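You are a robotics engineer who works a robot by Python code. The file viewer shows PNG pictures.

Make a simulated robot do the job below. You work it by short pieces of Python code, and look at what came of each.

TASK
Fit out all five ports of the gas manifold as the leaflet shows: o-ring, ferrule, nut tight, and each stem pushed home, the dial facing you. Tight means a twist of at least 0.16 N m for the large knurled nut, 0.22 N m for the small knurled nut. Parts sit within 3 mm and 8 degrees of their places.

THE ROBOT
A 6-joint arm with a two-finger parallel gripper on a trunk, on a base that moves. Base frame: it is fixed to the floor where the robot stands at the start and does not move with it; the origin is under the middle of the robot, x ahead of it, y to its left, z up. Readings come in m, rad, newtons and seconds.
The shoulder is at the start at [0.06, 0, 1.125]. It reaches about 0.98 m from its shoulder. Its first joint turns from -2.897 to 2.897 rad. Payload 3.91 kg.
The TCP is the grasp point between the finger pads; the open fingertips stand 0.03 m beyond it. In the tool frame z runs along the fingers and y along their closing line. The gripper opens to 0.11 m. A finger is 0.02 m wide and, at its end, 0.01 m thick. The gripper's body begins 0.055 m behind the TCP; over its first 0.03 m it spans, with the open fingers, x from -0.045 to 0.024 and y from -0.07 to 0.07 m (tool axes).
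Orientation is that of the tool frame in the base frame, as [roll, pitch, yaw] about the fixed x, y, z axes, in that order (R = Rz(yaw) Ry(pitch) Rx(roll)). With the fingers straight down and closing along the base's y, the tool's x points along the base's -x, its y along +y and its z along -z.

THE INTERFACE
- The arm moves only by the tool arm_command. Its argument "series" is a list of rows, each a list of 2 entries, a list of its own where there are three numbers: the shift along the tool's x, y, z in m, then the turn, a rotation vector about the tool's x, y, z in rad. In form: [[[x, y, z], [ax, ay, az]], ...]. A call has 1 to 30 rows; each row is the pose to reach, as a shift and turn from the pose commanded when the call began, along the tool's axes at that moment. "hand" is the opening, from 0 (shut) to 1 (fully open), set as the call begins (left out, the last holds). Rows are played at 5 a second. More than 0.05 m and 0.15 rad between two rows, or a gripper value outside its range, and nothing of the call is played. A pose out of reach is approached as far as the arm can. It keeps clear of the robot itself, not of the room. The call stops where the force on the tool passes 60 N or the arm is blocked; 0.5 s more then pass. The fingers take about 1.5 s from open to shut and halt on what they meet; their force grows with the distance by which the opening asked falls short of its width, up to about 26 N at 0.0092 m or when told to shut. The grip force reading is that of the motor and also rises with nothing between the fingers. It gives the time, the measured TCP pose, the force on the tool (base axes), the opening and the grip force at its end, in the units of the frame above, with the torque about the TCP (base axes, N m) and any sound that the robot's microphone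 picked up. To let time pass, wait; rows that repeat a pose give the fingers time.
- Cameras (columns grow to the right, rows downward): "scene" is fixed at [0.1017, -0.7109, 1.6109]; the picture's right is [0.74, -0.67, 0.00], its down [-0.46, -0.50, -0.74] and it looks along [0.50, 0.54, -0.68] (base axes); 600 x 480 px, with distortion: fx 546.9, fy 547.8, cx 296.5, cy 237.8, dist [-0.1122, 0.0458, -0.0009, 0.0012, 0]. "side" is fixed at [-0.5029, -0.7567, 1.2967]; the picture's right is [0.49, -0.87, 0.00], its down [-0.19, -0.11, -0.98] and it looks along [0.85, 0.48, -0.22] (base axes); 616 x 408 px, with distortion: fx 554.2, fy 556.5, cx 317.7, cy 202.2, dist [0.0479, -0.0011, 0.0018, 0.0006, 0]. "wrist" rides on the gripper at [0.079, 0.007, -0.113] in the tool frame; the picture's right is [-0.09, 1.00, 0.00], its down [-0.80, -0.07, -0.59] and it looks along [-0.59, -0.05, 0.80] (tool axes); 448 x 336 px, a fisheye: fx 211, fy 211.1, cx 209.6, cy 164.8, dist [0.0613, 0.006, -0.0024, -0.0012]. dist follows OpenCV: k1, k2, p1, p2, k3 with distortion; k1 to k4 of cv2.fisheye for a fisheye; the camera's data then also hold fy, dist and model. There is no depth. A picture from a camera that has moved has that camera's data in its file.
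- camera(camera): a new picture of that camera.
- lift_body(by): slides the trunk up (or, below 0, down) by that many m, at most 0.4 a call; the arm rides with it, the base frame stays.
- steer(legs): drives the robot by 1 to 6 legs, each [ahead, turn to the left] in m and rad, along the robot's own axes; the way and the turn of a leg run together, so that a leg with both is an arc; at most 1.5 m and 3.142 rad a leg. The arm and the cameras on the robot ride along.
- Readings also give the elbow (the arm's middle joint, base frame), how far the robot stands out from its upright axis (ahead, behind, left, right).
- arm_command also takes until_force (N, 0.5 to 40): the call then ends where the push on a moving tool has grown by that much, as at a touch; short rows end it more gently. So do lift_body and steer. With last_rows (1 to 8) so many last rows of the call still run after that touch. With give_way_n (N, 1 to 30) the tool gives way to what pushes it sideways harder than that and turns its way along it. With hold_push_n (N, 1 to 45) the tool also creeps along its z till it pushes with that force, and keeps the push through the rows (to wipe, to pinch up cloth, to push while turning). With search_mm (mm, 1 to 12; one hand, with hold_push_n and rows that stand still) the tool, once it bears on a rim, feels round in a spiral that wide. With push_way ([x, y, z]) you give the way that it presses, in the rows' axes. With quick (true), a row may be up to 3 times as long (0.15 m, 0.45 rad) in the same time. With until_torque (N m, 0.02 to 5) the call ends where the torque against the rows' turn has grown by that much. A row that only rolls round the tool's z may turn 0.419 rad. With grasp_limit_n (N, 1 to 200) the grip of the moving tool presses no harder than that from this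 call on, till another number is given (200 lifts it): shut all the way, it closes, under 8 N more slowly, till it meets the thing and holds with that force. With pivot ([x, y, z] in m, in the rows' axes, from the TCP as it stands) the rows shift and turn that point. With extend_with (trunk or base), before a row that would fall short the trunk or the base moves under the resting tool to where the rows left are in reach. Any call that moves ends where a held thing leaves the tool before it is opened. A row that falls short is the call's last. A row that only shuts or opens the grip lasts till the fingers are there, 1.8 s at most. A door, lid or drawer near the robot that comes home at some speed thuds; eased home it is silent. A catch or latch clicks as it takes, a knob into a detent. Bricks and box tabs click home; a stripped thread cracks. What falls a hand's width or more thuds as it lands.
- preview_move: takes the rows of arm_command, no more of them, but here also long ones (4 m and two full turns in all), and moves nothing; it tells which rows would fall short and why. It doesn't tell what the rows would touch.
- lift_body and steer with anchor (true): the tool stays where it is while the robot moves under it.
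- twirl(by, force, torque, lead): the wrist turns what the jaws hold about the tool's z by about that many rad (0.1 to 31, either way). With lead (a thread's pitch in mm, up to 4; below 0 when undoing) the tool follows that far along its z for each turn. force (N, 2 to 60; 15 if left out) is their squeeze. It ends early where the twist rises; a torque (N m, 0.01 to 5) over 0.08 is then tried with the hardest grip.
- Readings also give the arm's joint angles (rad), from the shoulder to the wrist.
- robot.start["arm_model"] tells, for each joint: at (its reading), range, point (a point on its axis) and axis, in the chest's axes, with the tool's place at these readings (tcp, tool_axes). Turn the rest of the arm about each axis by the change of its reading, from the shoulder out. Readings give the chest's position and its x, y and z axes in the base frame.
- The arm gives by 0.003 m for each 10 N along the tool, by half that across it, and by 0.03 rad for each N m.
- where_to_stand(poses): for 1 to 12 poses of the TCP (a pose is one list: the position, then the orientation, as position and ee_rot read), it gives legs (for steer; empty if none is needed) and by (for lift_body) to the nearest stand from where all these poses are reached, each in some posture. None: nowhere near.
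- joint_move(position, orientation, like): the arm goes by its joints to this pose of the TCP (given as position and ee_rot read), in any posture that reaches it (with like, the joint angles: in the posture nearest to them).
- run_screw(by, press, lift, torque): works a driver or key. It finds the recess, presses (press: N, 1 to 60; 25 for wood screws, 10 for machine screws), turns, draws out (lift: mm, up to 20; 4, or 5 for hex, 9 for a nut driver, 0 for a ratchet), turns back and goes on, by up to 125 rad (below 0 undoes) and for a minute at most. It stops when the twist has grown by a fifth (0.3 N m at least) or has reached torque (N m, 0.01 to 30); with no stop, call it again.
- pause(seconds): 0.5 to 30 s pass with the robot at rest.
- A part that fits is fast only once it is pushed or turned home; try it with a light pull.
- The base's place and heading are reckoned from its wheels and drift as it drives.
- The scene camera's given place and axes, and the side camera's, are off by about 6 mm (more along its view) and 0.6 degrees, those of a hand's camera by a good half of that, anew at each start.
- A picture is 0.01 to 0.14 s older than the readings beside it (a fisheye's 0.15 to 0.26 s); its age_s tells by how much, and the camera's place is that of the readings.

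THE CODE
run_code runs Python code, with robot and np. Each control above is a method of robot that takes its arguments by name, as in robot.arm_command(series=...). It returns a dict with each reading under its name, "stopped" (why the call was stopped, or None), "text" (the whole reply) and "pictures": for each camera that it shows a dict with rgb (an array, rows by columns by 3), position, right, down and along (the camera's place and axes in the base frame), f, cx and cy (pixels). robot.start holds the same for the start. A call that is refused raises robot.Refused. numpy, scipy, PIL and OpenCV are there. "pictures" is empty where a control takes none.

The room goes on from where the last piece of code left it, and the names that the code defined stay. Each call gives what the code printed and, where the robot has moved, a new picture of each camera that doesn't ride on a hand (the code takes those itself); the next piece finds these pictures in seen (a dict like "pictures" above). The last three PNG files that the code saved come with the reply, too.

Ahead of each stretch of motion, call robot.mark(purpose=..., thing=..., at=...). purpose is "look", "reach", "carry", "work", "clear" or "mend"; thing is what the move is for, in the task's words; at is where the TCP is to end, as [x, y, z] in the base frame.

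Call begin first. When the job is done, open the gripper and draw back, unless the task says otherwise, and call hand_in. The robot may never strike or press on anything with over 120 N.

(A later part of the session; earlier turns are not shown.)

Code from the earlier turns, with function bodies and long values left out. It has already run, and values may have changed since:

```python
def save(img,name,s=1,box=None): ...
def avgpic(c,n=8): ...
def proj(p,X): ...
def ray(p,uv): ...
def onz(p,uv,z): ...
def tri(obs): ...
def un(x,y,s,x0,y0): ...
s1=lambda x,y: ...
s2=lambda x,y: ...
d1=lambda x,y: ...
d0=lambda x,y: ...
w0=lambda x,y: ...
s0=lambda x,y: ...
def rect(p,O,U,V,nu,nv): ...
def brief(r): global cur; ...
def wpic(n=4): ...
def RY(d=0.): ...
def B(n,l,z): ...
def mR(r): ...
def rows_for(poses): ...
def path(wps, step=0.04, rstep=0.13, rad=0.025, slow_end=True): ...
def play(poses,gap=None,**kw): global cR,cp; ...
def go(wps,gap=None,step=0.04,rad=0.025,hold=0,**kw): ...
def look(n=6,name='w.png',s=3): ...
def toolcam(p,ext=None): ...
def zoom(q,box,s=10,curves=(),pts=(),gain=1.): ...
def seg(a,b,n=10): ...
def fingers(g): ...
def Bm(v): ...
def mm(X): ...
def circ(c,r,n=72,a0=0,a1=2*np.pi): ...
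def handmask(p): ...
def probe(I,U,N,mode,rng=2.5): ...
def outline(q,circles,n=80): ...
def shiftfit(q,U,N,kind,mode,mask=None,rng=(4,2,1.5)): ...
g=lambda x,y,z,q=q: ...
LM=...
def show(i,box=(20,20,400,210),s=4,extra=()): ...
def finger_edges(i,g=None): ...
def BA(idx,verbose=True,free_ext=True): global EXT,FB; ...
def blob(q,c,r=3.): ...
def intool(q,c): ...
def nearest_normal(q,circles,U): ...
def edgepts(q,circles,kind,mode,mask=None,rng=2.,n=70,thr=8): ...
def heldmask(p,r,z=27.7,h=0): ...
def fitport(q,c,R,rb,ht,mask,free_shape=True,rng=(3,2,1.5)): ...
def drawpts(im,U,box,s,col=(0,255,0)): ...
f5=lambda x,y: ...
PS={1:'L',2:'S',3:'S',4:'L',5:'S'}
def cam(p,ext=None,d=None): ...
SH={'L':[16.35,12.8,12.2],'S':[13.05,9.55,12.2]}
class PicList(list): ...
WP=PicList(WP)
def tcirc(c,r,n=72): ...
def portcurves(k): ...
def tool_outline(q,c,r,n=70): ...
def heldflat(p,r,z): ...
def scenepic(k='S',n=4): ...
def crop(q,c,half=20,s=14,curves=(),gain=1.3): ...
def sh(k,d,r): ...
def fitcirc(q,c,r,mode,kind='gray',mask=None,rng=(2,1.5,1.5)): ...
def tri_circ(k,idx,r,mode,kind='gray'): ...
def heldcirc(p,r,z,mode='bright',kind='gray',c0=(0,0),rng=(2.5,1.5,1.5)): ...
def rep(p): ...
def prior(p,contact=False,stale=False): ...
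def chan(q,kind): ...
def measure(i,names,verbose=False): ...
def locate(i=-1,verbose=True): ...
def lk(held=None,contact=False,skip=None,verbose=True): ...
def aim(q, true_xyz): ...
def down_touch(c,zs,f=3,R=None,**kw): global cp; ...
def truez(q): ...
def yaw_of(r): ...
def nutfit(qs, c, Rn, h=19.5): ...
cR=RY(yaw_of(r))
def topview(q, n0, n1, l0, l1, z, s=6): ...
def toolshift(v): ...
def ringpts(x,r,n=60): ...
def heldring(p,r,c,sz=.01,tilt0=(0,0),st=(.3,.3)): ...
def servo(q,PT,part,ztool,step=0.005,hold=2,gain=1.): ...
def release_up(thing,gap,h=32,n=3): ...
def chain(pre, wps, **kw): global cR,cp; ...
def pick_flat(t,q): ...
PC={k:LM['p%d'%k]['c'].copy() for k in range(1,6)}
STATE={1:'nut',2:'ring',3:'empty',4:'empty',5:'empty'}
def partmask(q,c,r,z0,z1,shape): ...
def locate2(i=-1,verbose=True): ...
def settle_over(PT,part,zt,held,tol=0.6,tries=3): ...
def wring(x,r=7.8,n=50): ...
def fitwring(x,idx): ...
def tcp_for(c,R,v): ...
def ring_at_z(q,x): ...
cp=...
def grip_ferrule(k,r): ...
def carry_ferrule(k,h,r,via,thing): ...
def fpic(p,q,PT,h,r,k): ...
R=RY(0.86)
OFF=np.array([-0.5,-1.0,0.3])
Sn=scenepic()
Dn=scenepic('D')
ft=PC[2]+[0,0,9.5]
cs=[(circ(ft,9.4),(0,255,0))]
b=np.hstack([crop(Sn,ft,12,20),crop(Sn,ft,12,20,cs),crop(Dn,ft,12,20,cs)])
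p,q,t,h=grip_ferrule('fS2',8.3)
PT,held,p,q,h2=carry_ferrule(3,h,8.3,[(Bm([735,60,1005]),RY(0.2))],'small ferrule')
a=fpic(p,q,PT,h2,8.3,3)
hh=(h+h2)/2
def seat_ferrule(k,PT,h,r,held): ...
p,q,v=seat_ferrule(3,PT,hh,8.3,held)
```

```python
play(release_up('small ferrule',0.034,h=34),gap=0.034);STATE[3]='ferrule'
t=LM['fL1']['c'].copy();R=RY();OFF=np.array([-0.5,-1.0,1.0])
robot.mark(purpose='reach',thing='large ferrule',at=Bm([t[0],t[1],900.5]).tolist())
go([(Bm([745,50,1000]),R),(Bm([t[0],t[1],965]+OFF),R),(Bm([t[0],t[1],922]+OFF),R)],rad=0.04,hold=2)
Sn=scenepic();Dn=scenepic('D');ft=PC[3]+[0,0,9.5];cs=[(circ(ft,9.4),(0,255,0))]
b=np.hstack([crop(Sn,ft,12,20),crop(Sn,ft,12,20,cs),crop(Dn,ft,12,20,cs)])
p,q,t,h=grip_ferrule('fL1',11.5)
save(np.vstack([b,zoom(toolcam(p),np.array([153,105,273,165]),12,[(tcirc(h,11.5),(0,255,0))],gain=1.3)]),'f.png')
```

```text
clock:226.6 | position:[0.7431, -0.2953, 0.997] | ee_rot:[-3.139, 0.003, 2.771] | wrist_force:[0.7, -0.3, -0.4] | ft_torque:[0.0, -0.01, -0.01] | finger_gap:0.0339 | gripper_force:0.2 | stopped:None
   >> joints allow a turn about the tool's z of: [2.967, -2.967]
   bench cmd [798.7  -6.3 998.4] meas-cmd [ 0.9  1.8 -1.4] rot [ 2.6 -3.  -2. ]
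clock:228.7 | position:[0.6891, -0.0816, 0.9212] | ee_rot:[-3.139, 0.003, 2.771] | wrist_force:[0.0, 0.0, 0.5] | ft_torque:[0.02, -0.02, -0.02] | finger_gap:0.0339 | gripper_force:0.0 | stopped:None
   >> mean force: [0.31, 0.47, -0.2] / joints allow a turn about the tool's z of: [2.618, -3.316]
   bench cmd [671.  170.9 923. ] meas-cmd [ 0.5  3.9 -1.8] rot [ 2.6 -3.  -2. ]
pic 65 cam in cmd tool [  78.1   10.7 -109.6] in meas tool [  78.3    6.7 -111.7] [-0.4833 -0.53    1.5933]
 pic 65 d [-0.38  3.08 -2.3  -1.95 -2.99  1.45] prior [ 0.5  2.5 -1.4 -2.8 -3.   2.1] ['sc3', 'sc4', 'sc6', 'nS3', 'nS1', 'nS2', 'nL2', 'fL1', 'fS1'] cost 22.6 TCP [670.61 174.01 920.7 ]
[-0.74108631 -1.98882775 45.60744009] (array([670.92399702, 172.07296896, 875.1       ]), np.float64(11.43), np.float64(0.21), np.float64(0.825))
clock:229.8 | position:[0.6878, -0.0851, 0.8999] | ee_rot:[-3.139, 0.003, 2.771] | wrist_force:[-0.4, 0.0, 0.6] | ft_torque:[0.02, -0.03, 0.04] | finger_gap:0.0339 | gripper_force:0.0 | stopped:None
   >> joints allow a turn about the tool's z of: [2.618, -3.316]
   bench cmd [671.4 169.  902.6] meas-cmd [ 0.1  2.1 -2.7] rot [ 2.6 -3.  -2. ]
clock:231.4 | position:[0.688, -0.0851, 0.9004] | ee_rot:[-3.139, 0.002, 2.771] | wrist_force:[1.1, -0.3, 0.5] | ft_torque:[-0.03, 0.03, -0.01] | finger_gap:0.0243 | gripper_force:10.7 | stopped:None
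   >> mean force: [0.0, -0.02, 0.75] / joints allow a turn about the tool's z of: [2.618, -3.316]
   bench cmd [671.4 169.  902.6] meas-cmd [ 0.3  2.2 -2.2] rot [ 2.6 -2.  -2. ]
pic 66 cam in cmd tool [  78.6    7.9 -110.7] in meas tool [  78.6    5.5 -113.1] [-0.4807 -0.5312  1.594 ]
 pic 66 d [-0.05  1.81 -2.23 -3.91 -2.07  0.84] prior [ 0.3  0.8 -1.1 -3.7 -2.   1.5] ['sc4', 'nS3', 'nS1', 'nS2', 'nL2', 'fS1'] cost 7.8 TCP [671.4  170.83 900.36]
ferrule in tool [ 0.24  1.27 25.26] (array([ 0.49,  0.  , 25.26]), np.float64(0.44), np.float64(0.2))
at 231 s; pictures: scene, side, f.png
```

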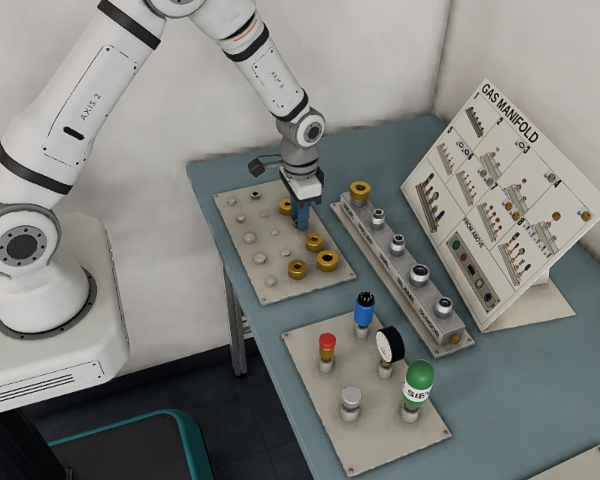

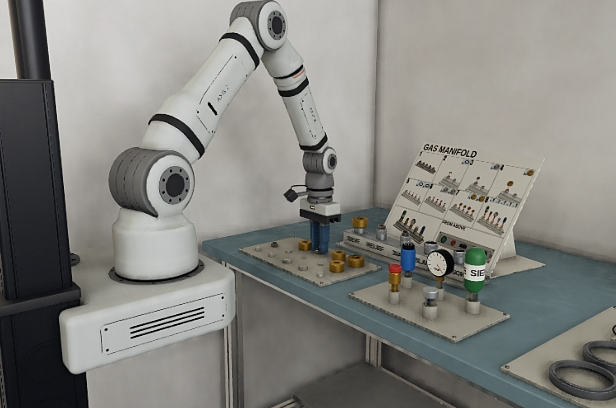

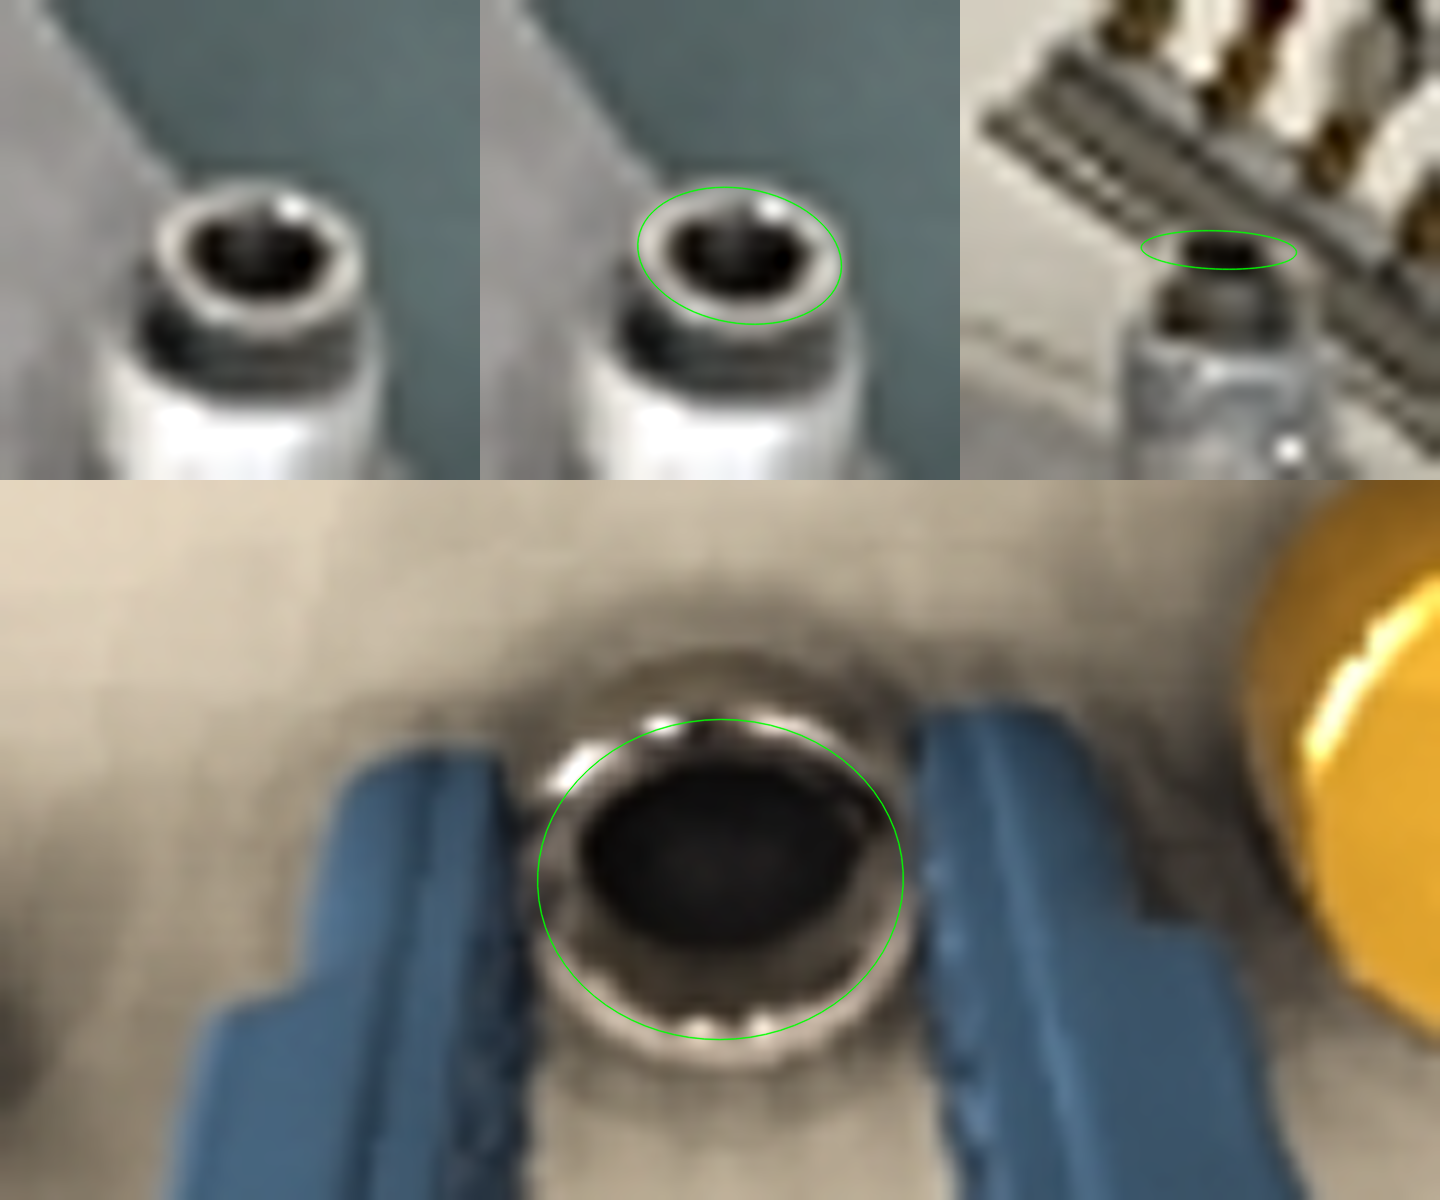

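```python
def settle_over(PT,part,zt,held,tol=0.6,tries=3,bias=(0,0.6)):
    q=cam(WP[-1])
    for i in range(tries):
        servo(q,PT,np.array(part[:2])+(np.array(bias) if i==0 else 0),zt,hold=2 if i==0 else 3)
        p,q=lk(held=held,verbose=False);q=locate2();v=intool(q,PT);e=np.hypot(*(v[:2]-part[:2]));print('  in tool',v.round(2),'off',round(e,2))
        if e<tol: break
    return p,q,e
PT,held,p,q,h2=carry_ferrule(4,h,11.5,[(Bm([750,20,1005]),RY())],'large ferrule')
a=fpic(p,q,PT,h2,11.5,4);hh=(h+h2)/2
p,q,v=seat_ferrule(4,PT,hh,11.5,held)
save(np.hstack([a,fpic(p,q,PT,hh,11.5,4)]),'f.png')
```

```text
clock:234.1 | position:[0.716, -0.372, 0.9737] | ee_rot:[-3.139, 0.003, 2.771] | wrist_force:[0.7, 0.6, -0.4] | ft_torque:[-0.01, 0.01, -0.02] | finger_gap:0.0243 | gripper_force:10.3 | stopped:None
   >> mean force: [0.33, 0.16, -0.46] / joints allow a turn about the tool's z of: [3.142, -2.793]
   bench cmd [801.5 -86.8 974.7] meas-cmd [ 0.8  1.  -1. ] rot [ 2.6 -3.  -2. ]
pic 67 cam in cmd tool [  77.4    9.4 -111.3] in meas tool [  77.9    8.3 -112.6] [-0.4816 -0.5309  1.5926]
  loc2 d [ 0.62  0.28 -0.94 -4.66 -2.8   2.24] [(2, 43, 0.0), (3, 42, -0.05), (4, 34, 0.05), (5, 65, -0.0)] TCP [802.07 -86.51 973.78]
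[ 1.03  0.73 44.82] (array([ 0.54,  0.03, 25.26]), np.float64(0.53), np.float64(0.19))
clock:235.0 | position:[0.7132, -0.3715, 0.9668] | ee_rot:[-3.138, 0.002, 2.771] | wrist_force:[-0.1, 0.0, -0.9] | ft_torque:[-0.03, 0.0, -0.03] | finger_gap:0.0243 | gripper_force:9.5 | stopped:None
   >> mean force: [0.15, 0.17, 0.14] / joints allow a turn about the tool's z of: [3.142, -2.793]
   bench cmd [800.9 -86.7 967.4] meas-cmd [-1.4  0.3 -0.6] rot [ 3.6 -2.  -2. ]
pic 68 cam in cmd tool [  78.8    7.6 -111.1] in meas tool [  77.1    7.1 -111.9] [-0.4813 -0.53    1.5941]
  loc2 d [-0.18 -0.07 -0.61 -5.44 -1.66  1.6 ] [(2, 48, -0.0), (3, 40, 0.05), (4, 31, -0.11), (5, 64, -0.05)] TCP [800.76 -86.75 966.76]
  in tool [-0.35  0.96 37.8 ] off 1.28
clock:235.9 | position:[0.7148, -0.3712, 0.9673] | ee_rot:[-3.138, 0.002, 2.77] | wrist_force:[0.3, -0.2, 0.5] | ft_torque:[-0.01, -0.02, -0.01] | finger_gap:0.0243 | gripper_force:10.1 | stopped:None
   >> mean force: [0.15, -0.17, -0.37] / joints allow a turn about the tool's z of: [3.142, -2.793]
   bench cmd [801.8 -85.7 967. ] meas-cmd [-0.9  0.2  0.3] rot [ 3.6 -2.  -1. ]
pic 69 cam in cmd tool [  79.6    8.7 -112.5] in meas tool [  78.5    8.2 -112.4] [-0.482  -0.5309  1.5935]
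  loc2 d [-0.13 -0.38 -0.29 -5.66 -2.4   1.37] [(2, 48, 0.0), (3, 42, -0.09), (4, 32, -0.01), (5, 67, 0.1)] TCP [801.67 -86.11 966.74]
  in tool [ 0.6   0.33 37.77] off 0.33
clock:238.0 | position:[0.7152, -0.3699, 0.9642] | ee_rot:[-3.138, 0.002, 2.77] | wrist_force:[-0.1, 0.3, 0.5] | ft_torque:[0.0, -0.02, -0.03] | finger_gap:0.0243 | gripper_force:9.7 | stopped:stopped in row 8: the force on the tool changed by as much as was asked; the commanded pose now lies on the row's line, as far along as the tool got
   >> joints allow a turn about the tool's z of: [3.142, -2.793] / stopped in row 8: the force on the tool changed by as much as was asked; the commanded pose now lies on the row's line, as far along as the tool got
   (cmd pose now unknown: resync)
   bench cmd [800.8 -84.2 964.2] meas-cmd [0. 0. 0.] rot [ 3.6 -2.  -1. ]
   touch; cmd [801.8 -85.7 964.5]
pic 70 cam in cmd tool [  79.5    9.2 -112.3] in meas tool [  78.2    7.3 -112.8] [-0.479  -0.5299  1.5933]
  loc2 d [-0.19  0.1  -1.43 -5.36 -0.92  1.2 ] [(2, 47, 0.05), (3, 41, 0.03), (4, 30, -0.02), (5, 66, 0.0)] TCP [801.61 -85.63 963.03]
seated: port in tool [ 0.48 -0.18 34.07] ferrule (array([ 0.43,  0.01, 25.26]), np.float64(0.47), np.float64(0.19)) top over rim 8.81
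at 238 s; pictures: scene, side, f.png
```

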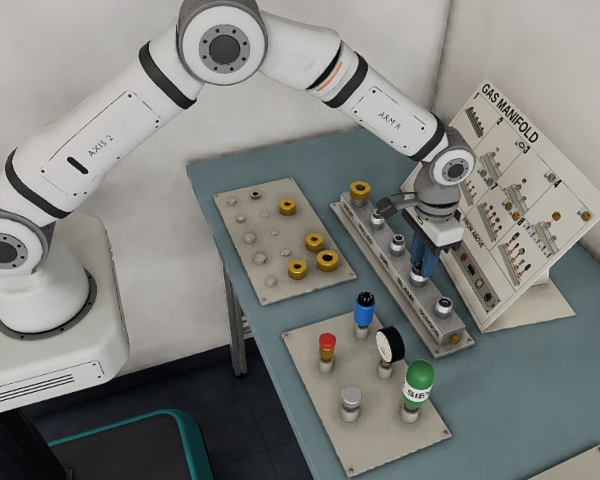

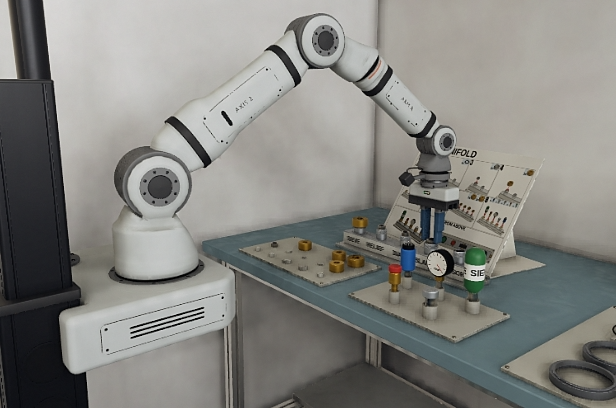

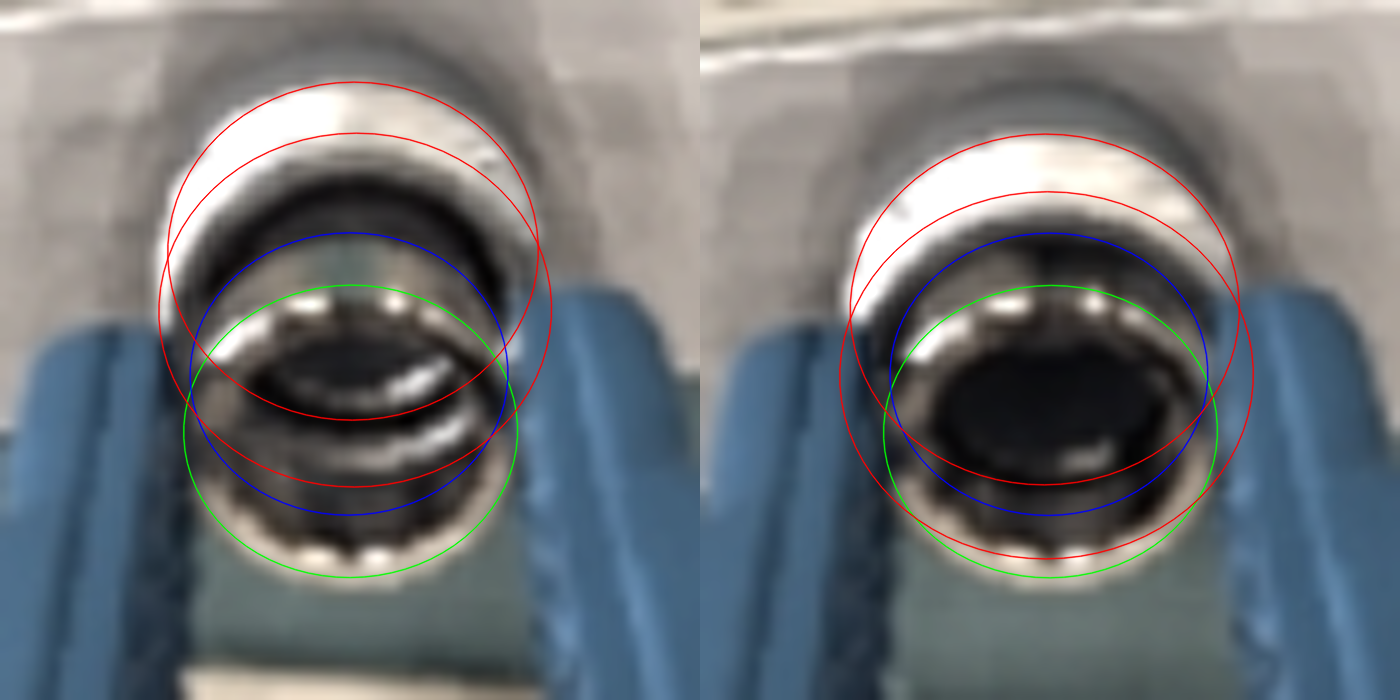

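```python
play(release_up('large ferrule',0.032,h=36),gap=0.032);STATE[4]='ferrule'
t=LM['fS1']['c'].copy();R=RY();OFF=np.array([0,-2.2,1.5])
robot.mark(purpose='reach',thing='small ferrule',at=Bm([t[0],t[1],900.5]).tolist())
go([(Bm([755,10,1003]),R),(Bm([t[0],t[1],965]+OFF),R),(Bm([t[0],t[1],920]+OFF),R)],rad=0.04,hold=2,gap=0.028)
Sn=scenepic();Dn=scenepic('D');ft=PC[4]+[0,0,9.3];cs=[(circ(ft,12.6),(0,255,0))]
b=np.hstack([crop(Sn,ft,12,20),crop(Sn,ft,12,20,cs),crop(Dn,ft,12,20,cs)])
p,q,t,h=grip_ferrule('fS1',8.3)
save(np.vstack([b,zoom(toolcam(p),np.array([153,105,273,165]),12,[(tcirc(h,8.3),(0,255,0))],gain=1.3)]),'f.png')
```

```text
clock:239.9 | position:[0.7162, -0.3719, 0.9995] | ee_rot:[-3.137, 0.001, 2.771] | wrist_force:[0.7, -1.1, 0.7] | ft_torque:[0.0, 0.05, -0.03] | finger_gap:0.0327 | gripper_force:0.1 | stopped:None
   >> joints allow a turn about the tool's z of: [3.142, -2.793]
   bench cmd [ 801.8  -85.7 1000.5] meas-cmd [ 0.6  0.1 -1. ] rot [ 4.6 -1.  -2. ]
clock:242.9 | position:[0.679, 0.0472, 0.9171] | ee_rot:[-3.135, 0.002, 2.77] | wrist_force:[-0.2, 0.5, 0.0] | ft_torque:[0.0, 0.01, -0.03] | finger_gap:0.0287 | gripper_force:0.0 | stopped:None
   >> mean force: [0.07, 0.04, -0.22] / joints allow a turn about the tool's z of: [2.443, -3.491]
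   bench cmd [613.9 289.6 921.5] meas-cmd [ 1.3  1.6 -4.4] rot [ 6.6 -2.  -1. ]
pic 71 cam in cmd tool [  77.4    9.  -109.3] in meas tool [  78.5    6.8 -113.9] [-0.4797 -0.5312  1.5931]
 pic 71 d [ 1.61  2.46 -3.96 -5.15 -1.5   0.94] prior [ 1.   1.  -2.4 -6.2 -1.7  1.4] ['nS1', 'nS2', 'nL2', 'fS1'] cost 10.5 TCP [615.51 292.05 917.54]
[ 1.67893167 -0.04182379 42.44192983] (array([613.43991061, 291.80970696, 875.1       ]), np.float64(8.5), np.float64(0.21), np.float64(0.85))
clock:244.0 | position:[0.6778, 0.0487, 0.901] | ee_rot:[-3.137, 0.001, 2.77] | wrist_force:[-1.2, 0.3, 0.1] | ft_torque:[0.01, 0.01, 0.0] | finger_gap:0.0287 | gripper_force:0.1 | stopped:None
   >> joints allow a turn about the tool's z of: [2.443, -3.491]
   bench cmd [612.  289.6 904.3] meas-cmd [ 1.6  2.5 -3.3] rot [ 4.6 -1.  -1. ]
clock:245.8 | position:[0.6777, 0.0471, 0.9005] | ee_rot:[-3.138, 0.0, 2.769] | wrist_force:[-0.7, 0.3, 1.6] | ft_torque:[0.0, 0.03, 0.04] | finger_gap:0.0181 | gripper_force:10.7 | stopped:None
   >> mean force: [-0.13, 0.19, 0.14] / joints allow a turn about the tool's z of: [2.443, -3.491]
   bench cmd [612.  289.6 904.3] meas-cmd [ 2.1  1.  -3.8] rot [ 3.6 -0.   0. ]
pic 72 cam in cmd tool [  77.3    9.2 -108.6] in meas tool [  79.3    7.8 -112.4] [-0.4805 -0.5313  1.5947]
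 pic 72 d [ 1.53  1.69 -3.7  -3.56 -0.8   0.48] prior [ 1.3  0.9 -2.4 -4.2 -1.   0.2] ['nS2', 'nL2'] cost 4.7 TCP [613.52 291.24 900.56]
ferrule in tool [-0.13  0.65 25.46] (array([ 0.19,  0.06, 25.46]), np.float64(0.56), np.float64(0.19))
at 246 s; pictures: scene, side, f.png
```

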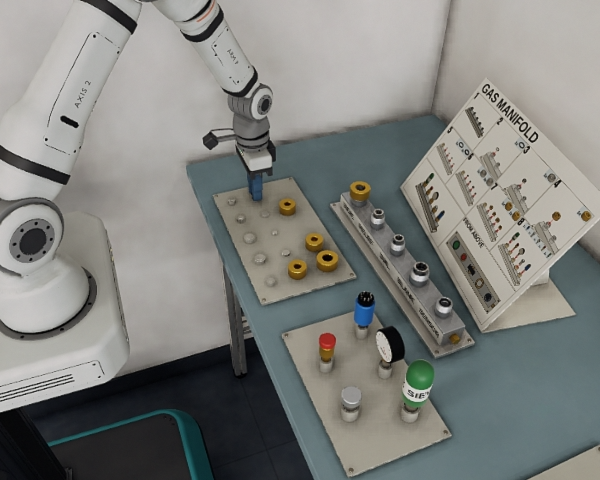

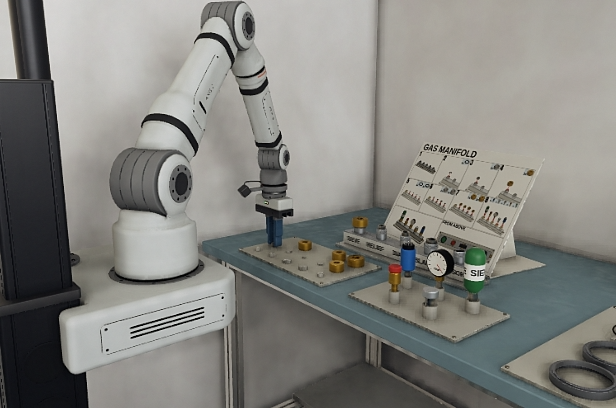

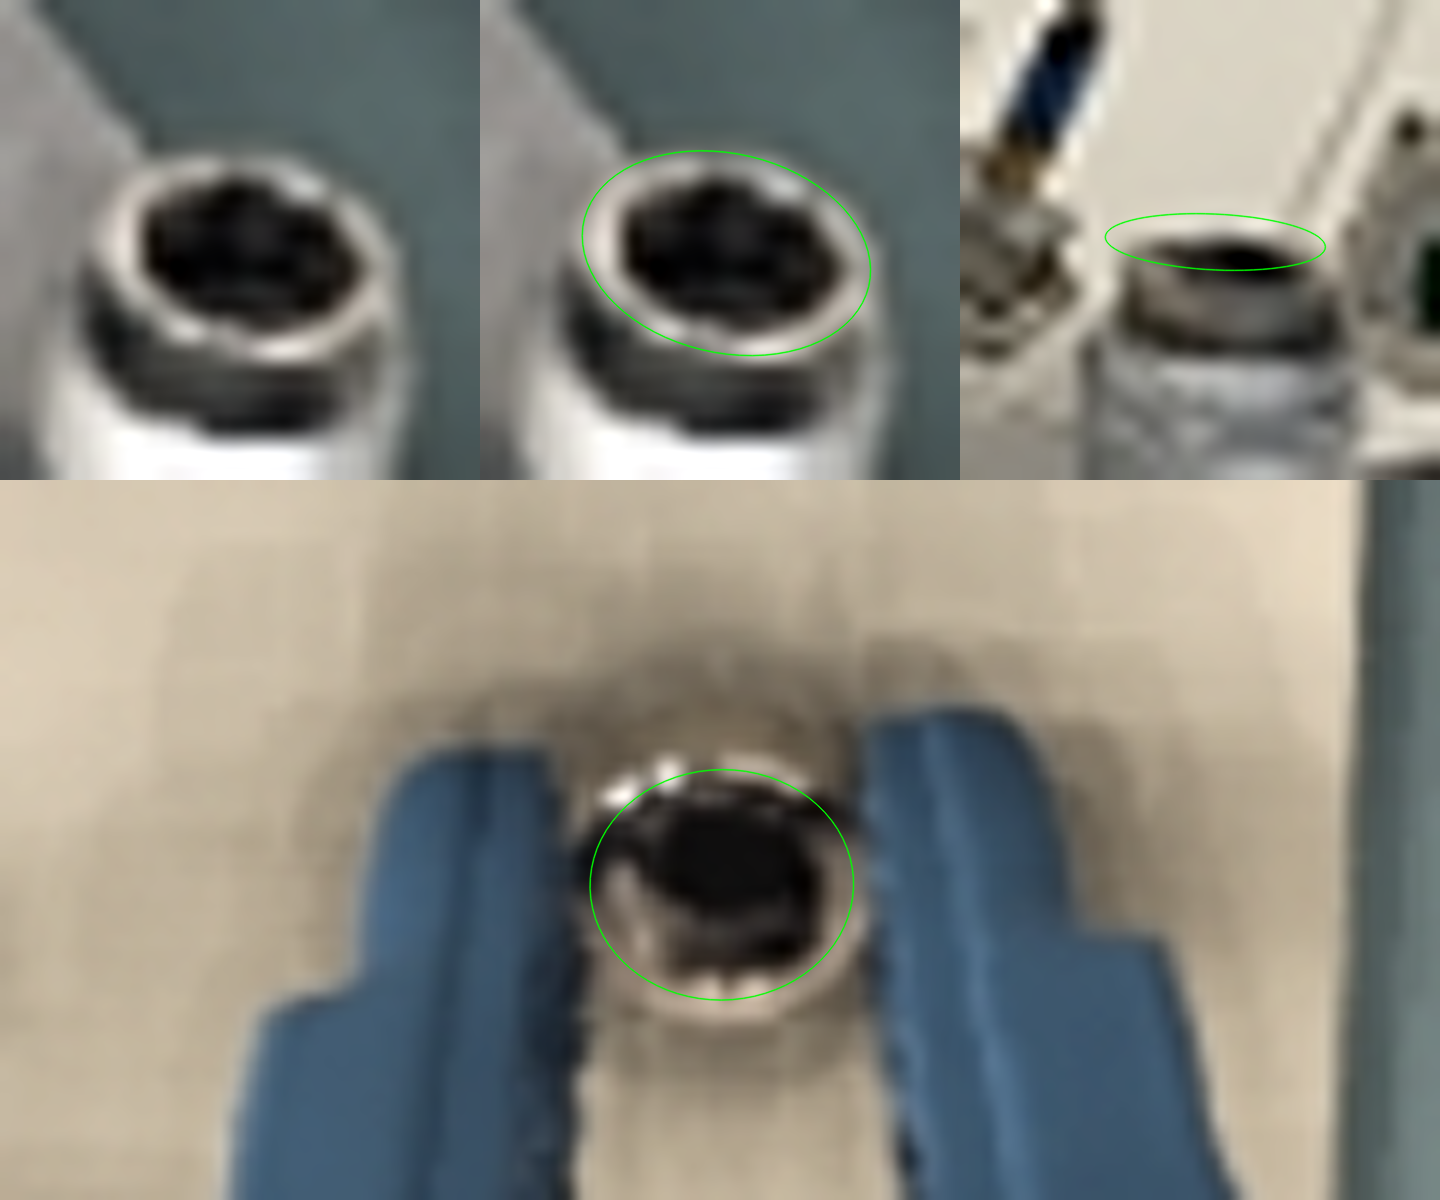

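```python
def settle_over(PT,part,zt,held,tol=0.6,tries=3):
    q=cam(WP[-1])
    for i in range(tries):
        servo(q,PT,np.array(part[:2]),zt,hold=2 if i==0 else 3,gain=0.85)
        p,q=lk(held=held,verbose=False);q=locate2();v=intool(q,PT);e=np.hypot(*(v[:2]-part[:2]));print('  in tool',v.round(2),'off',round(e,2))
        if e<tol: break
    return p,q,e
PT,held,p,q,h2=carry_ferrule(5,h,8.3,[(Bm([735,70,1005]),RY()),(Bm([790,-100,1008]),RY())],'small ferrule')
a=fpic(p,q,PT,h2,8.3,5);hh=(h+h2)/2
p,q,v=seat_ferrule(5,PT,hh,8.3,held)
save(np.hstack([a,fpic(p,q,PT,hh,8.3,5)]),'f.png')
```

```text
clock:249.5 | position:[0.6872, -0.4469, 0.9738] | ee_rot:[-3.136, 0.0, 2.769] | wrist_force:[0.2, 0.4, 0.3] | ft_torque:[0.0, 0.02, 0.01] | finger_gap:0.0181 | gripper_force:10.4 | stopped:None
   >> mean force: [0.52, 0.29, -0.18] / joints allow a turn about the tool's z of: [3.316, -2.618]
   bench cmd [ 802.  -167.1  974.9] meas-cmd [ 0.8  1.  -1.1] rot [ 5.6 -0.  -0. ]
pic 73 cam in cmd tool [  78.5    8.7 -110.9] in meas tool [  79.2    7.1 -112. ] [-0.4777 -0.5287  1.5947]
  loc2 d [ 0.32 -0.38 -2.58 -5.81  0.72  0.74] [(3, 42, -0.0), (4, 39, -0.03), (5, 33, 0.19)] TCP [ 802.3  -167.44  972.34]
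[ 0.27  1.43 43.37] (array([ 0.15, -0.06, 25.46]), np.float64(0.67), np.float64(0.19))
clock:250.4 | position:[0.6885, -0.4454, 0.9683] | ee_rot:[-3.136, 0.0, 2.769] | wrist_force:[0.2, 0.0, 0.0] | ft_torque:[0.01, 0.01, 0.0] | finger_gap:0.0181 | gripper_force:9.8 | stopped:None
   >> mean force: [-0.26, -0.42, -0.28] / joints allow a turn about the tool's z of: [3.316, -2.618]
   bench cmd [ 801.9 -165.8  969.2] meas-cmd [ 1.5  1.6 -0.9] rot [ 5.6 -0.  -0. ]
pic 74 cam in cmd tool [  78.7    8.8 -111.7] in meas tool [  80.2    6.6 -112.6] [-0.4788 -0.5316  1.595 ]
  loc2 d [ 1.58  0.52 -1.12 -6.27 -0.39  0.72] [(3, 43, 0.02), (4, 38, -0.07), (5, 32, 0.29)] TCP [ 803.47 -165.33  968.09]
  in tool [ 1.5  -0.69 39.13] off 1.5
clock:251.3 | position:[0.686, -0.4456, 0.9674] | ee_rot:[-3.136, 0.0, 2.769] | wrist_force:[0.2, -0.3, -0.6] | ft_torque:[-0.09, 0.0, 0.02] | finger_gap:0.0181 | gripper_force:10.0 | stopped:None
   >> mean force: [-0.05, -0.03, -0.4] / joints allow a turn about the tool's z of: [3.316, -2.618]
   bench cmd [ 800.8 -166.4  967.7] meas-cmd [ 0.4  1.1 -0.3] rot [ 5.6 -0.  -0. ]
pic 75 cam in cmd tool [  78.     7.8 -110.4] in meas tool [  78.4    6.  -110.7] [-0.4786 -0.5298  1.5941]
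  loc2 d [ 1.02  0.09 -1.95 -5.91  0.17  1.18] [(3, 46, -0.0), (4, 41, -0.08), (5, 28, 0.22)] TCP [ 801.79 -166.35  965.79]
  in tool [-0.21  0.3  36.83] off 0.48
clock:253.5 | position:[0.687, -0.4452, 0.9633] | ee_rot:[-3.138, 0.002, 2.769] | wrist_force:[-0.4, 0.2, 2.0] | ft_torque:[-0.01, -0.01, 0.04] | finger_gap:0.0181 | gripper_force:10.7 | stopped:stopped in row 9: the force on the tool changed by as much as was asked; the commanded pose now lies on the row's line, as far along as the tool got
   >> joints allow a turn about the tool's z of: [3.316, -2.618] / stopped in row 9: the force on the tool changed by as much as was asked; the commanded pose now lies on the row's line, as far along as the tool got
   (cmd pose now unknown: resync)
   bench cmd [ 801.9 -164.6  963.3] meas-cmd [0. 0. 0.] rot [ 3.6 -2.   0. ]
   touch; cmd [ 800.8 -166.4  963.5]
pic 76 cam in cmd tool [  77.     9.3 -112.3] in meas tool [  78.     7.  -112.7] [-0.4787 -0.5315  1.5938]
  loc2 d [ 1.84  0.3  -1.51 -5.51 -1.48  0.9 ] [(3, 48, 0.05), (4, 40, -0.05), (5, 28, 0.11)] TCP [ 802.61 -166.13  962.03]
seated: port in tool [ 0.66  0.05 33.07] ferrule (array([ 0.46,  0.54, 25.46]), np.float64(0.54), np.float64(0.27)) top over rim 7.61
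at 254 s; pictures: scene, side, f.png
```

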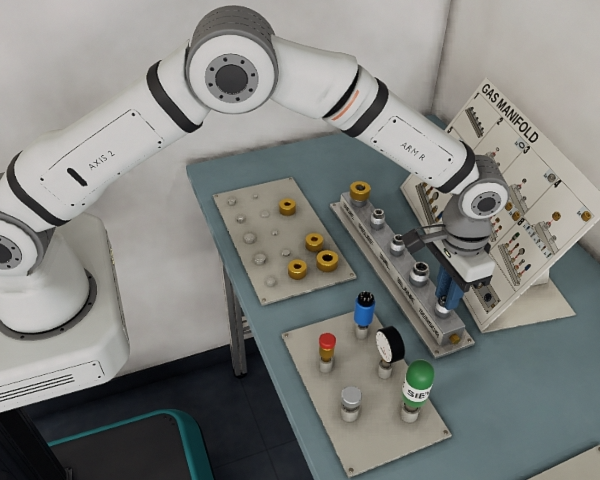

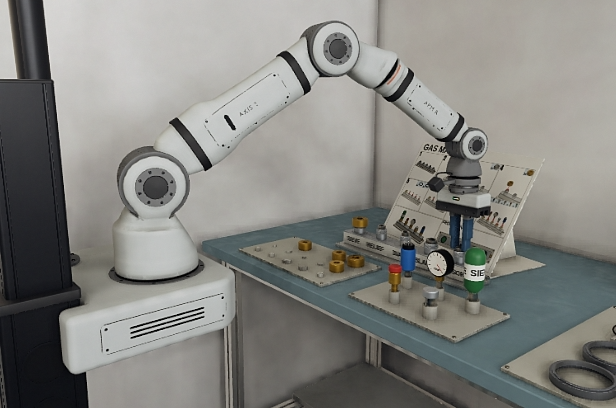

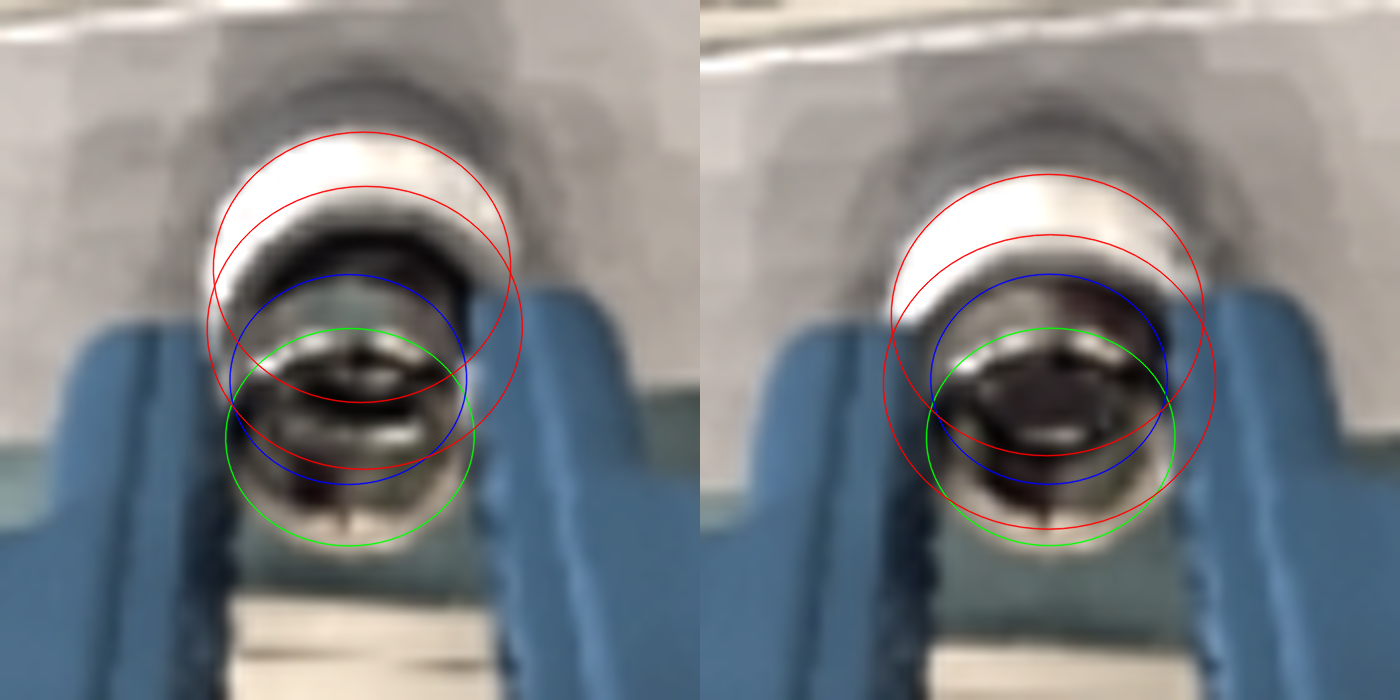

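```python
play(release_up('small ferrule',0.032,h=36),gap=0.032);STATE[5]='ferrule'
RN=RY(np.pi/2)
def reach_nut(k,via,gap,OFF=np.array([-0.5,-1.3,2.])):
    t=LM[k]['c'].copy();t[2]=883.85
    robot.mark(purpose='reach',thing=('large' if 'L' in k else 'small')+' knurled nut',at=Bm([t[0],t[1],903]).tolist())
    go(via+[(Bm([t[0],t[1],965]+OFF),RN),(Bm([t[0],t[1],928]+OFF),RN)],rad=0.04,hold=2,gap=gap)
    return t
def grip_nut(k,t):
    rh=LM[k]['r'];p,q=lk();f=fitcirc(q,t,rh,'up','R');print(intool(q,t).round(2),f)
    if f and np.linalg.norm(f[0]-t)<2: t=f[0]
    servo(q,t,[0,0],18.8,step=0.009,hold=2,gain=.9)
    p,q=lk(verbose=False);v=intool(q,t);h=heldcirc(p,rh,v[2],'up','R',c0=v[:2])[0];print('before grip',v.round(2),h)
    c=toolshift([h[0]*.8 if abs(h[0])>.7 else 0,h[1]*.8 if abs(h[1])>1 else 0])
    play([(Bm(c),cR)]*4,gap=0.0,grasp_limit_n=15)
    LM[k]['gone']=len(WP)
    p,q=lk(verbose=False);v=intool(q,t);h=heldcirc(p,rh,v[2],'up','R',c0=v[:2]);print('nut in tool',v.round(2),h)
    return p,q,h[0]
t=reach_nut('nS1',[(Bm([785,-70,1003]),RY(.25)),(Bm([720,110,990]),RY(1.1))],0.044)
Sn=scenepic();Dn=scenepic('D')
save(np.vstack([np.hstack([crop(Sn,PC[k]+[0,0,5],12,15,[(circ(PC[k]+[0,0,9.3],12.6 if k==4 else 9.4),(0,255,0))]) for k in(2,3,4,5)]),np.hstack([crop(Dn,PC[k]+[0,0,5],12,15) for k in(2,3,4,5)])]),'g.png')
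p,q,h=grip_nut('nS1',t)
save(zoom(toolcam(p),np.array([163,100,263,175]),10,[(tcirc(h,6.4),(0,255,0))],gain=1.3),'f.png')
```

```text
clock:255.6 | position:[0.6858, -0.4452, 0.9993] | ee_rot:[-3.136, 0.002, 2.769] | wrist_force:[0.3, 0.3, 0.5] | ft_torque:[0.02, 0.01, -0.03] | finger_gap:0.0322 | gripper_force:0.1 | stopped:None
   >> joints allow a turn about the tool's z of: [3.316, -2.618]
   bench cmd [ 800.8 -166.4  999.5] meas-cmd [ 0.   1.4 -0.2] rot [ 5.6 -2.   0. ]
clock:259.1 | position:[0.6993, -0.0322, 0.9286] | ee_rot:[-3.138, -0.003, -1.946] | wrist_force:[-0.2, -0.4, 0.1] | ft_torque:[0.02, 0.04, 0.03] | finger_gap:0.0444 | gripper_force:0.1 | stopped:None
   >> mean force: [-0.33, 0.21, 0.15] / joints allow a turn about the tool's z of: [4.189, -1.745]
   bench cmd [663.7 221.6 930. ] meas-cmd [-0.6  3.  -1.4] rot [3.6 3.  2.6]
pic 77 cam in cmd tool [  75.1    7.  -110.4] in meas tool [  78.4    5.8 -111.6] [-0.4792 -0.5236  1.5973]
 pic 77 d [ 0.45  2.97 -0.78 -3.26 -2.08 -1.25] prior [-0.2  2.1 -1.1 -3.4 -2.  -1.2] ['nS1'] cost 2.0 TCP [664.12 224.58 929.22]
[ 1.52  0.04 45.37] (array([664.13896716, 222.88147823, 883.85      ]), np.float64(6.63), np.float64(0.1), np.float64(1.0))
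clock:260.6 | position:[0.7004, -0.0353, 0.9011] | ee_rot:[-3.138, -0.003, -1.946] | wrist_force:[0.6, -0.6, -0.8] | ft_torque:[0.0, 0.01, 0.01] | finger_gap:0.0444 | gripper_force:0.0 | stopped:None
   >> mean force: [-0.17, 0.18, -0.22] / joints allow a turn about the tool's z of: [4.189, -1.745]
   bench cmd [663.6 220.2 903.4] meas-cmd [ 1.6  1.9 -2.3] rot [3.6 3.  2.6]
pic 78 cam in cmd tool [  75.2    5.6 -110.8] in meas tool [  77.5    6.6 -112.9] [-0.4766 -0.5249  1.5972]
before grip [-1.59  1.16 17.95] [-1.67  1.15 17.95]
clock:261.8 | position:[0.6998, -0.0342, 0.9002] | ee_rot:[-3.139, -0.003, -1.946] | wrist_force:[1.4, 0.0, 0.7] | ft_torque:[0.0, -0.01, 0.0] | finger_gap:0.0352 | gripper_force:15.8 | stopped:None
   >> mean force: [0.1, 0.11, 0.19] / joints allow a turn about the tool's z of: [4.189, -1.745]
   bench cmd [662.7 221.6 903.4] meas-cmd [ 1.5  1.3 -3.2] rot [2.6 3.  2.6]
pic 79 cam in cmd tool [  75.8    6.  -109.4] in meas tool [  77.5    7.  -112.4] [-0.4772 -0.5239  1.598 ]
nut in tool [ 0.25  0.21 18.59] (array([-0.71, -0.01, 18.59]), np.float64(0.29), np.float64(0.2))
at 262 s; pictures: scene, side, g.png, f.png
```

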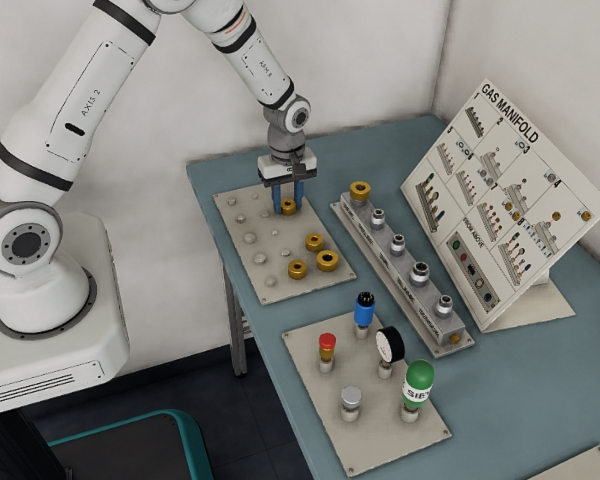

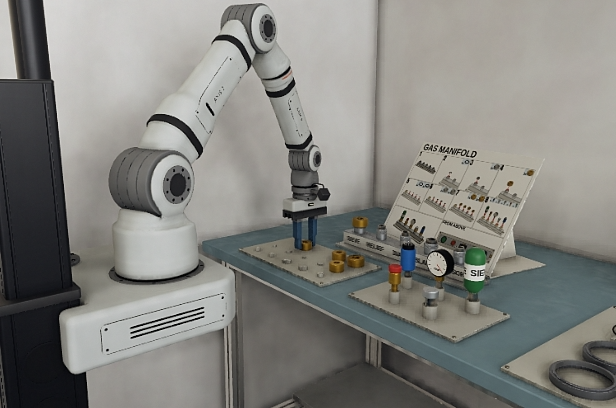

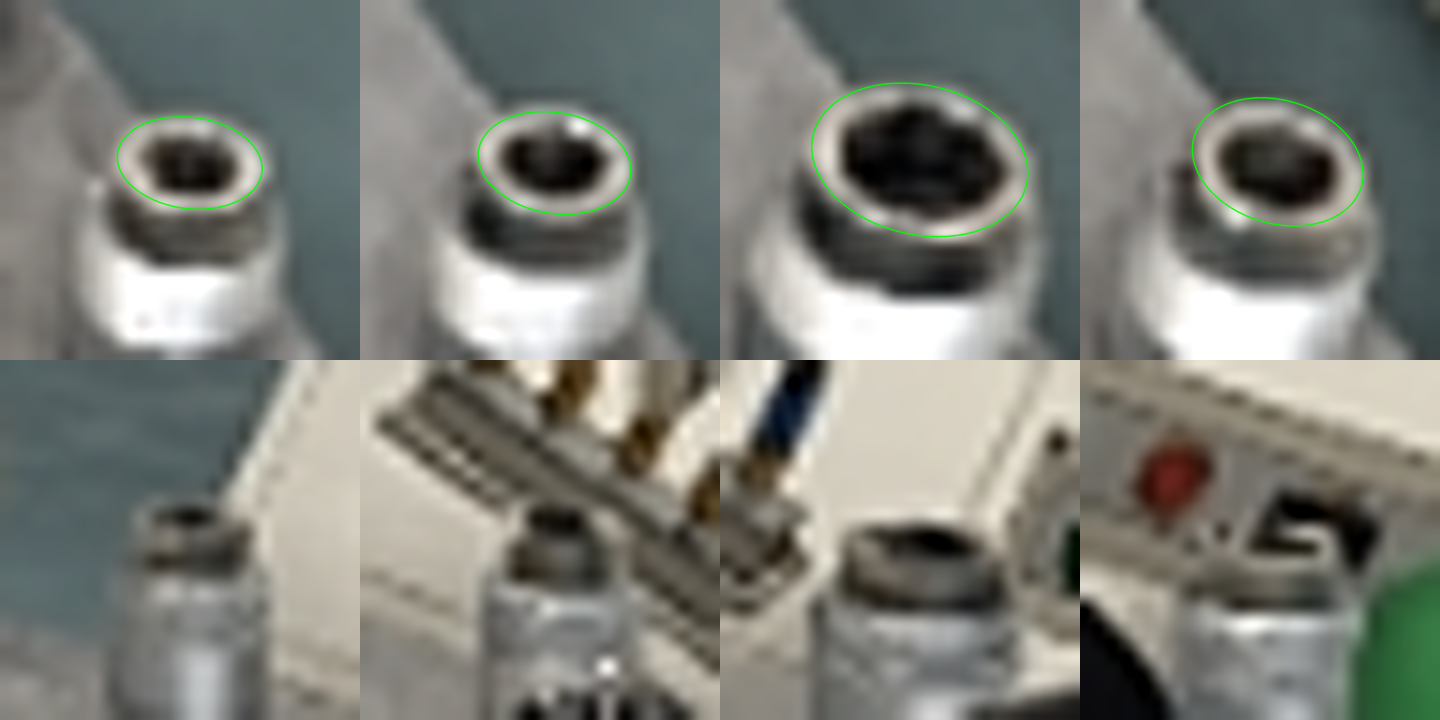

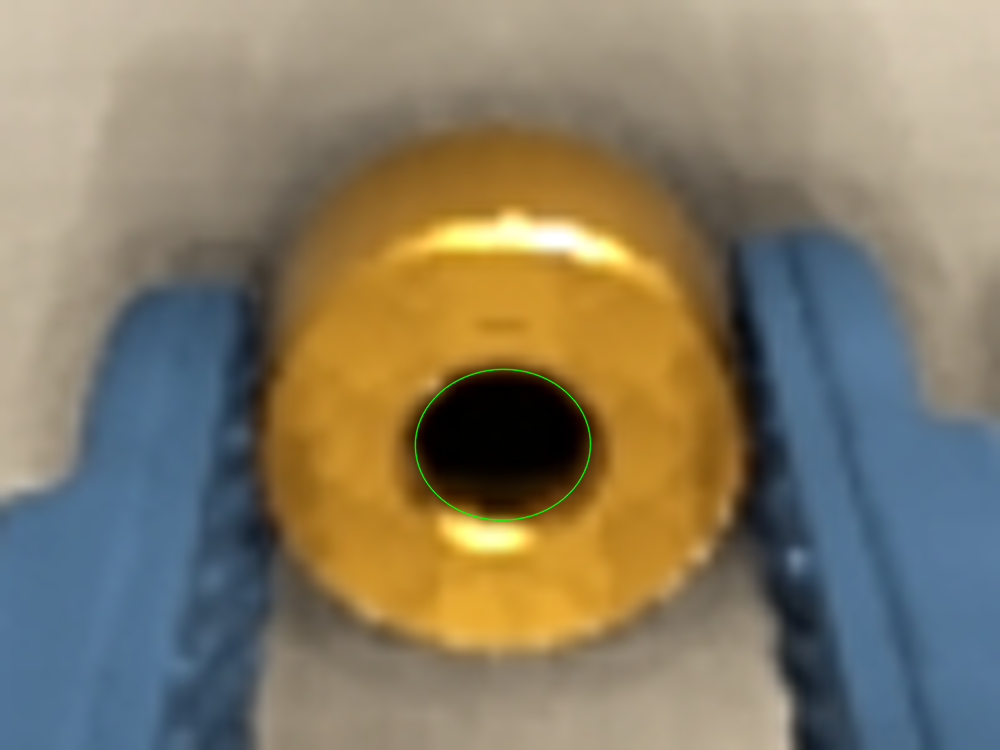

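```python
def carry_nut(k,via,thing):
    PT=PC[k].copy();t=PT+[-0.5,-0.5,0]
    robot.mark(purpose='carry',thing=thing,at=Bm(PT+[0,0,36]).tolist())
    c=mm(cp)
    ps=path([(Bm(c+[0,0,55]),RN)]+via+[(Bm([t[0],t[1],1010]),RN),(Bm([t[0],t[1],996]),RN)],rad=0.03)
    ps+=[(Bm([t[0],t[1],z]),RN) for z in(988,983,981,981,981)]
    play(ps)
    held=((22.5 if PS[k]=='L' else 19.3),38,20)
    p,q=lk(held=held,verbose=False);q=locate2();print(intool(q,PT).round(2))
    return PT,held,p,q
def npic(q,k):
    R_=SH[PS[k]][0];return show(-1,(60,0,380,190),4,[(circ(PC[j]-[0,0,12.2],SH[PS[j]][0]),(0,255,0)) for j in(k,min(k+1,5))]+[(circ(PC[min(k+1,5)],SH[PS[min(k+1,5)]][0]),(0,255,255))])
PT,held,p,q=carry_nut(2,[(Bm([750,125,1012]),RN)],'small knurled nut')
save(npic(q,2),'f.png')
```

```text
clock:264.6 | position:[0.7731, -0.2206, 0.9794] | ee_rot:[-3.139, -0.003, -1.946] | wrist_force:[-1.0, -0.2, -0.4] | ft_torque:[-0.01, 0.0, 0.03] | finger_gap:0.0352 | gripper_force:15.1 | stopped:None
   >> mean force: [0.16, -0.13, -0.51] / joints allow a turn about the tool's z of: [4.363, -1.396]
   bench cmd [798.9  74.1 981. ] meas-cmd [ 1.5  1.9 -1.6] rot [2.6 3.  2.6]
pic 80 cam in cmd tool [  76.9    6.6 -111. ] in meas tool [  79.1    7.6 -112.4] [-0.4779 -0.5245  1.5969]
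  loc2 d [ 0.75  0.13 -2.02 -3.1  -2.7  -2.6 ] [(2, 18, 0.3), (3, 52, 0.4)] TCP [799.66  74.22 978.98]
[-0.53  0.39 50.02]
at 265 s; pictures: scene, side, f.png
```

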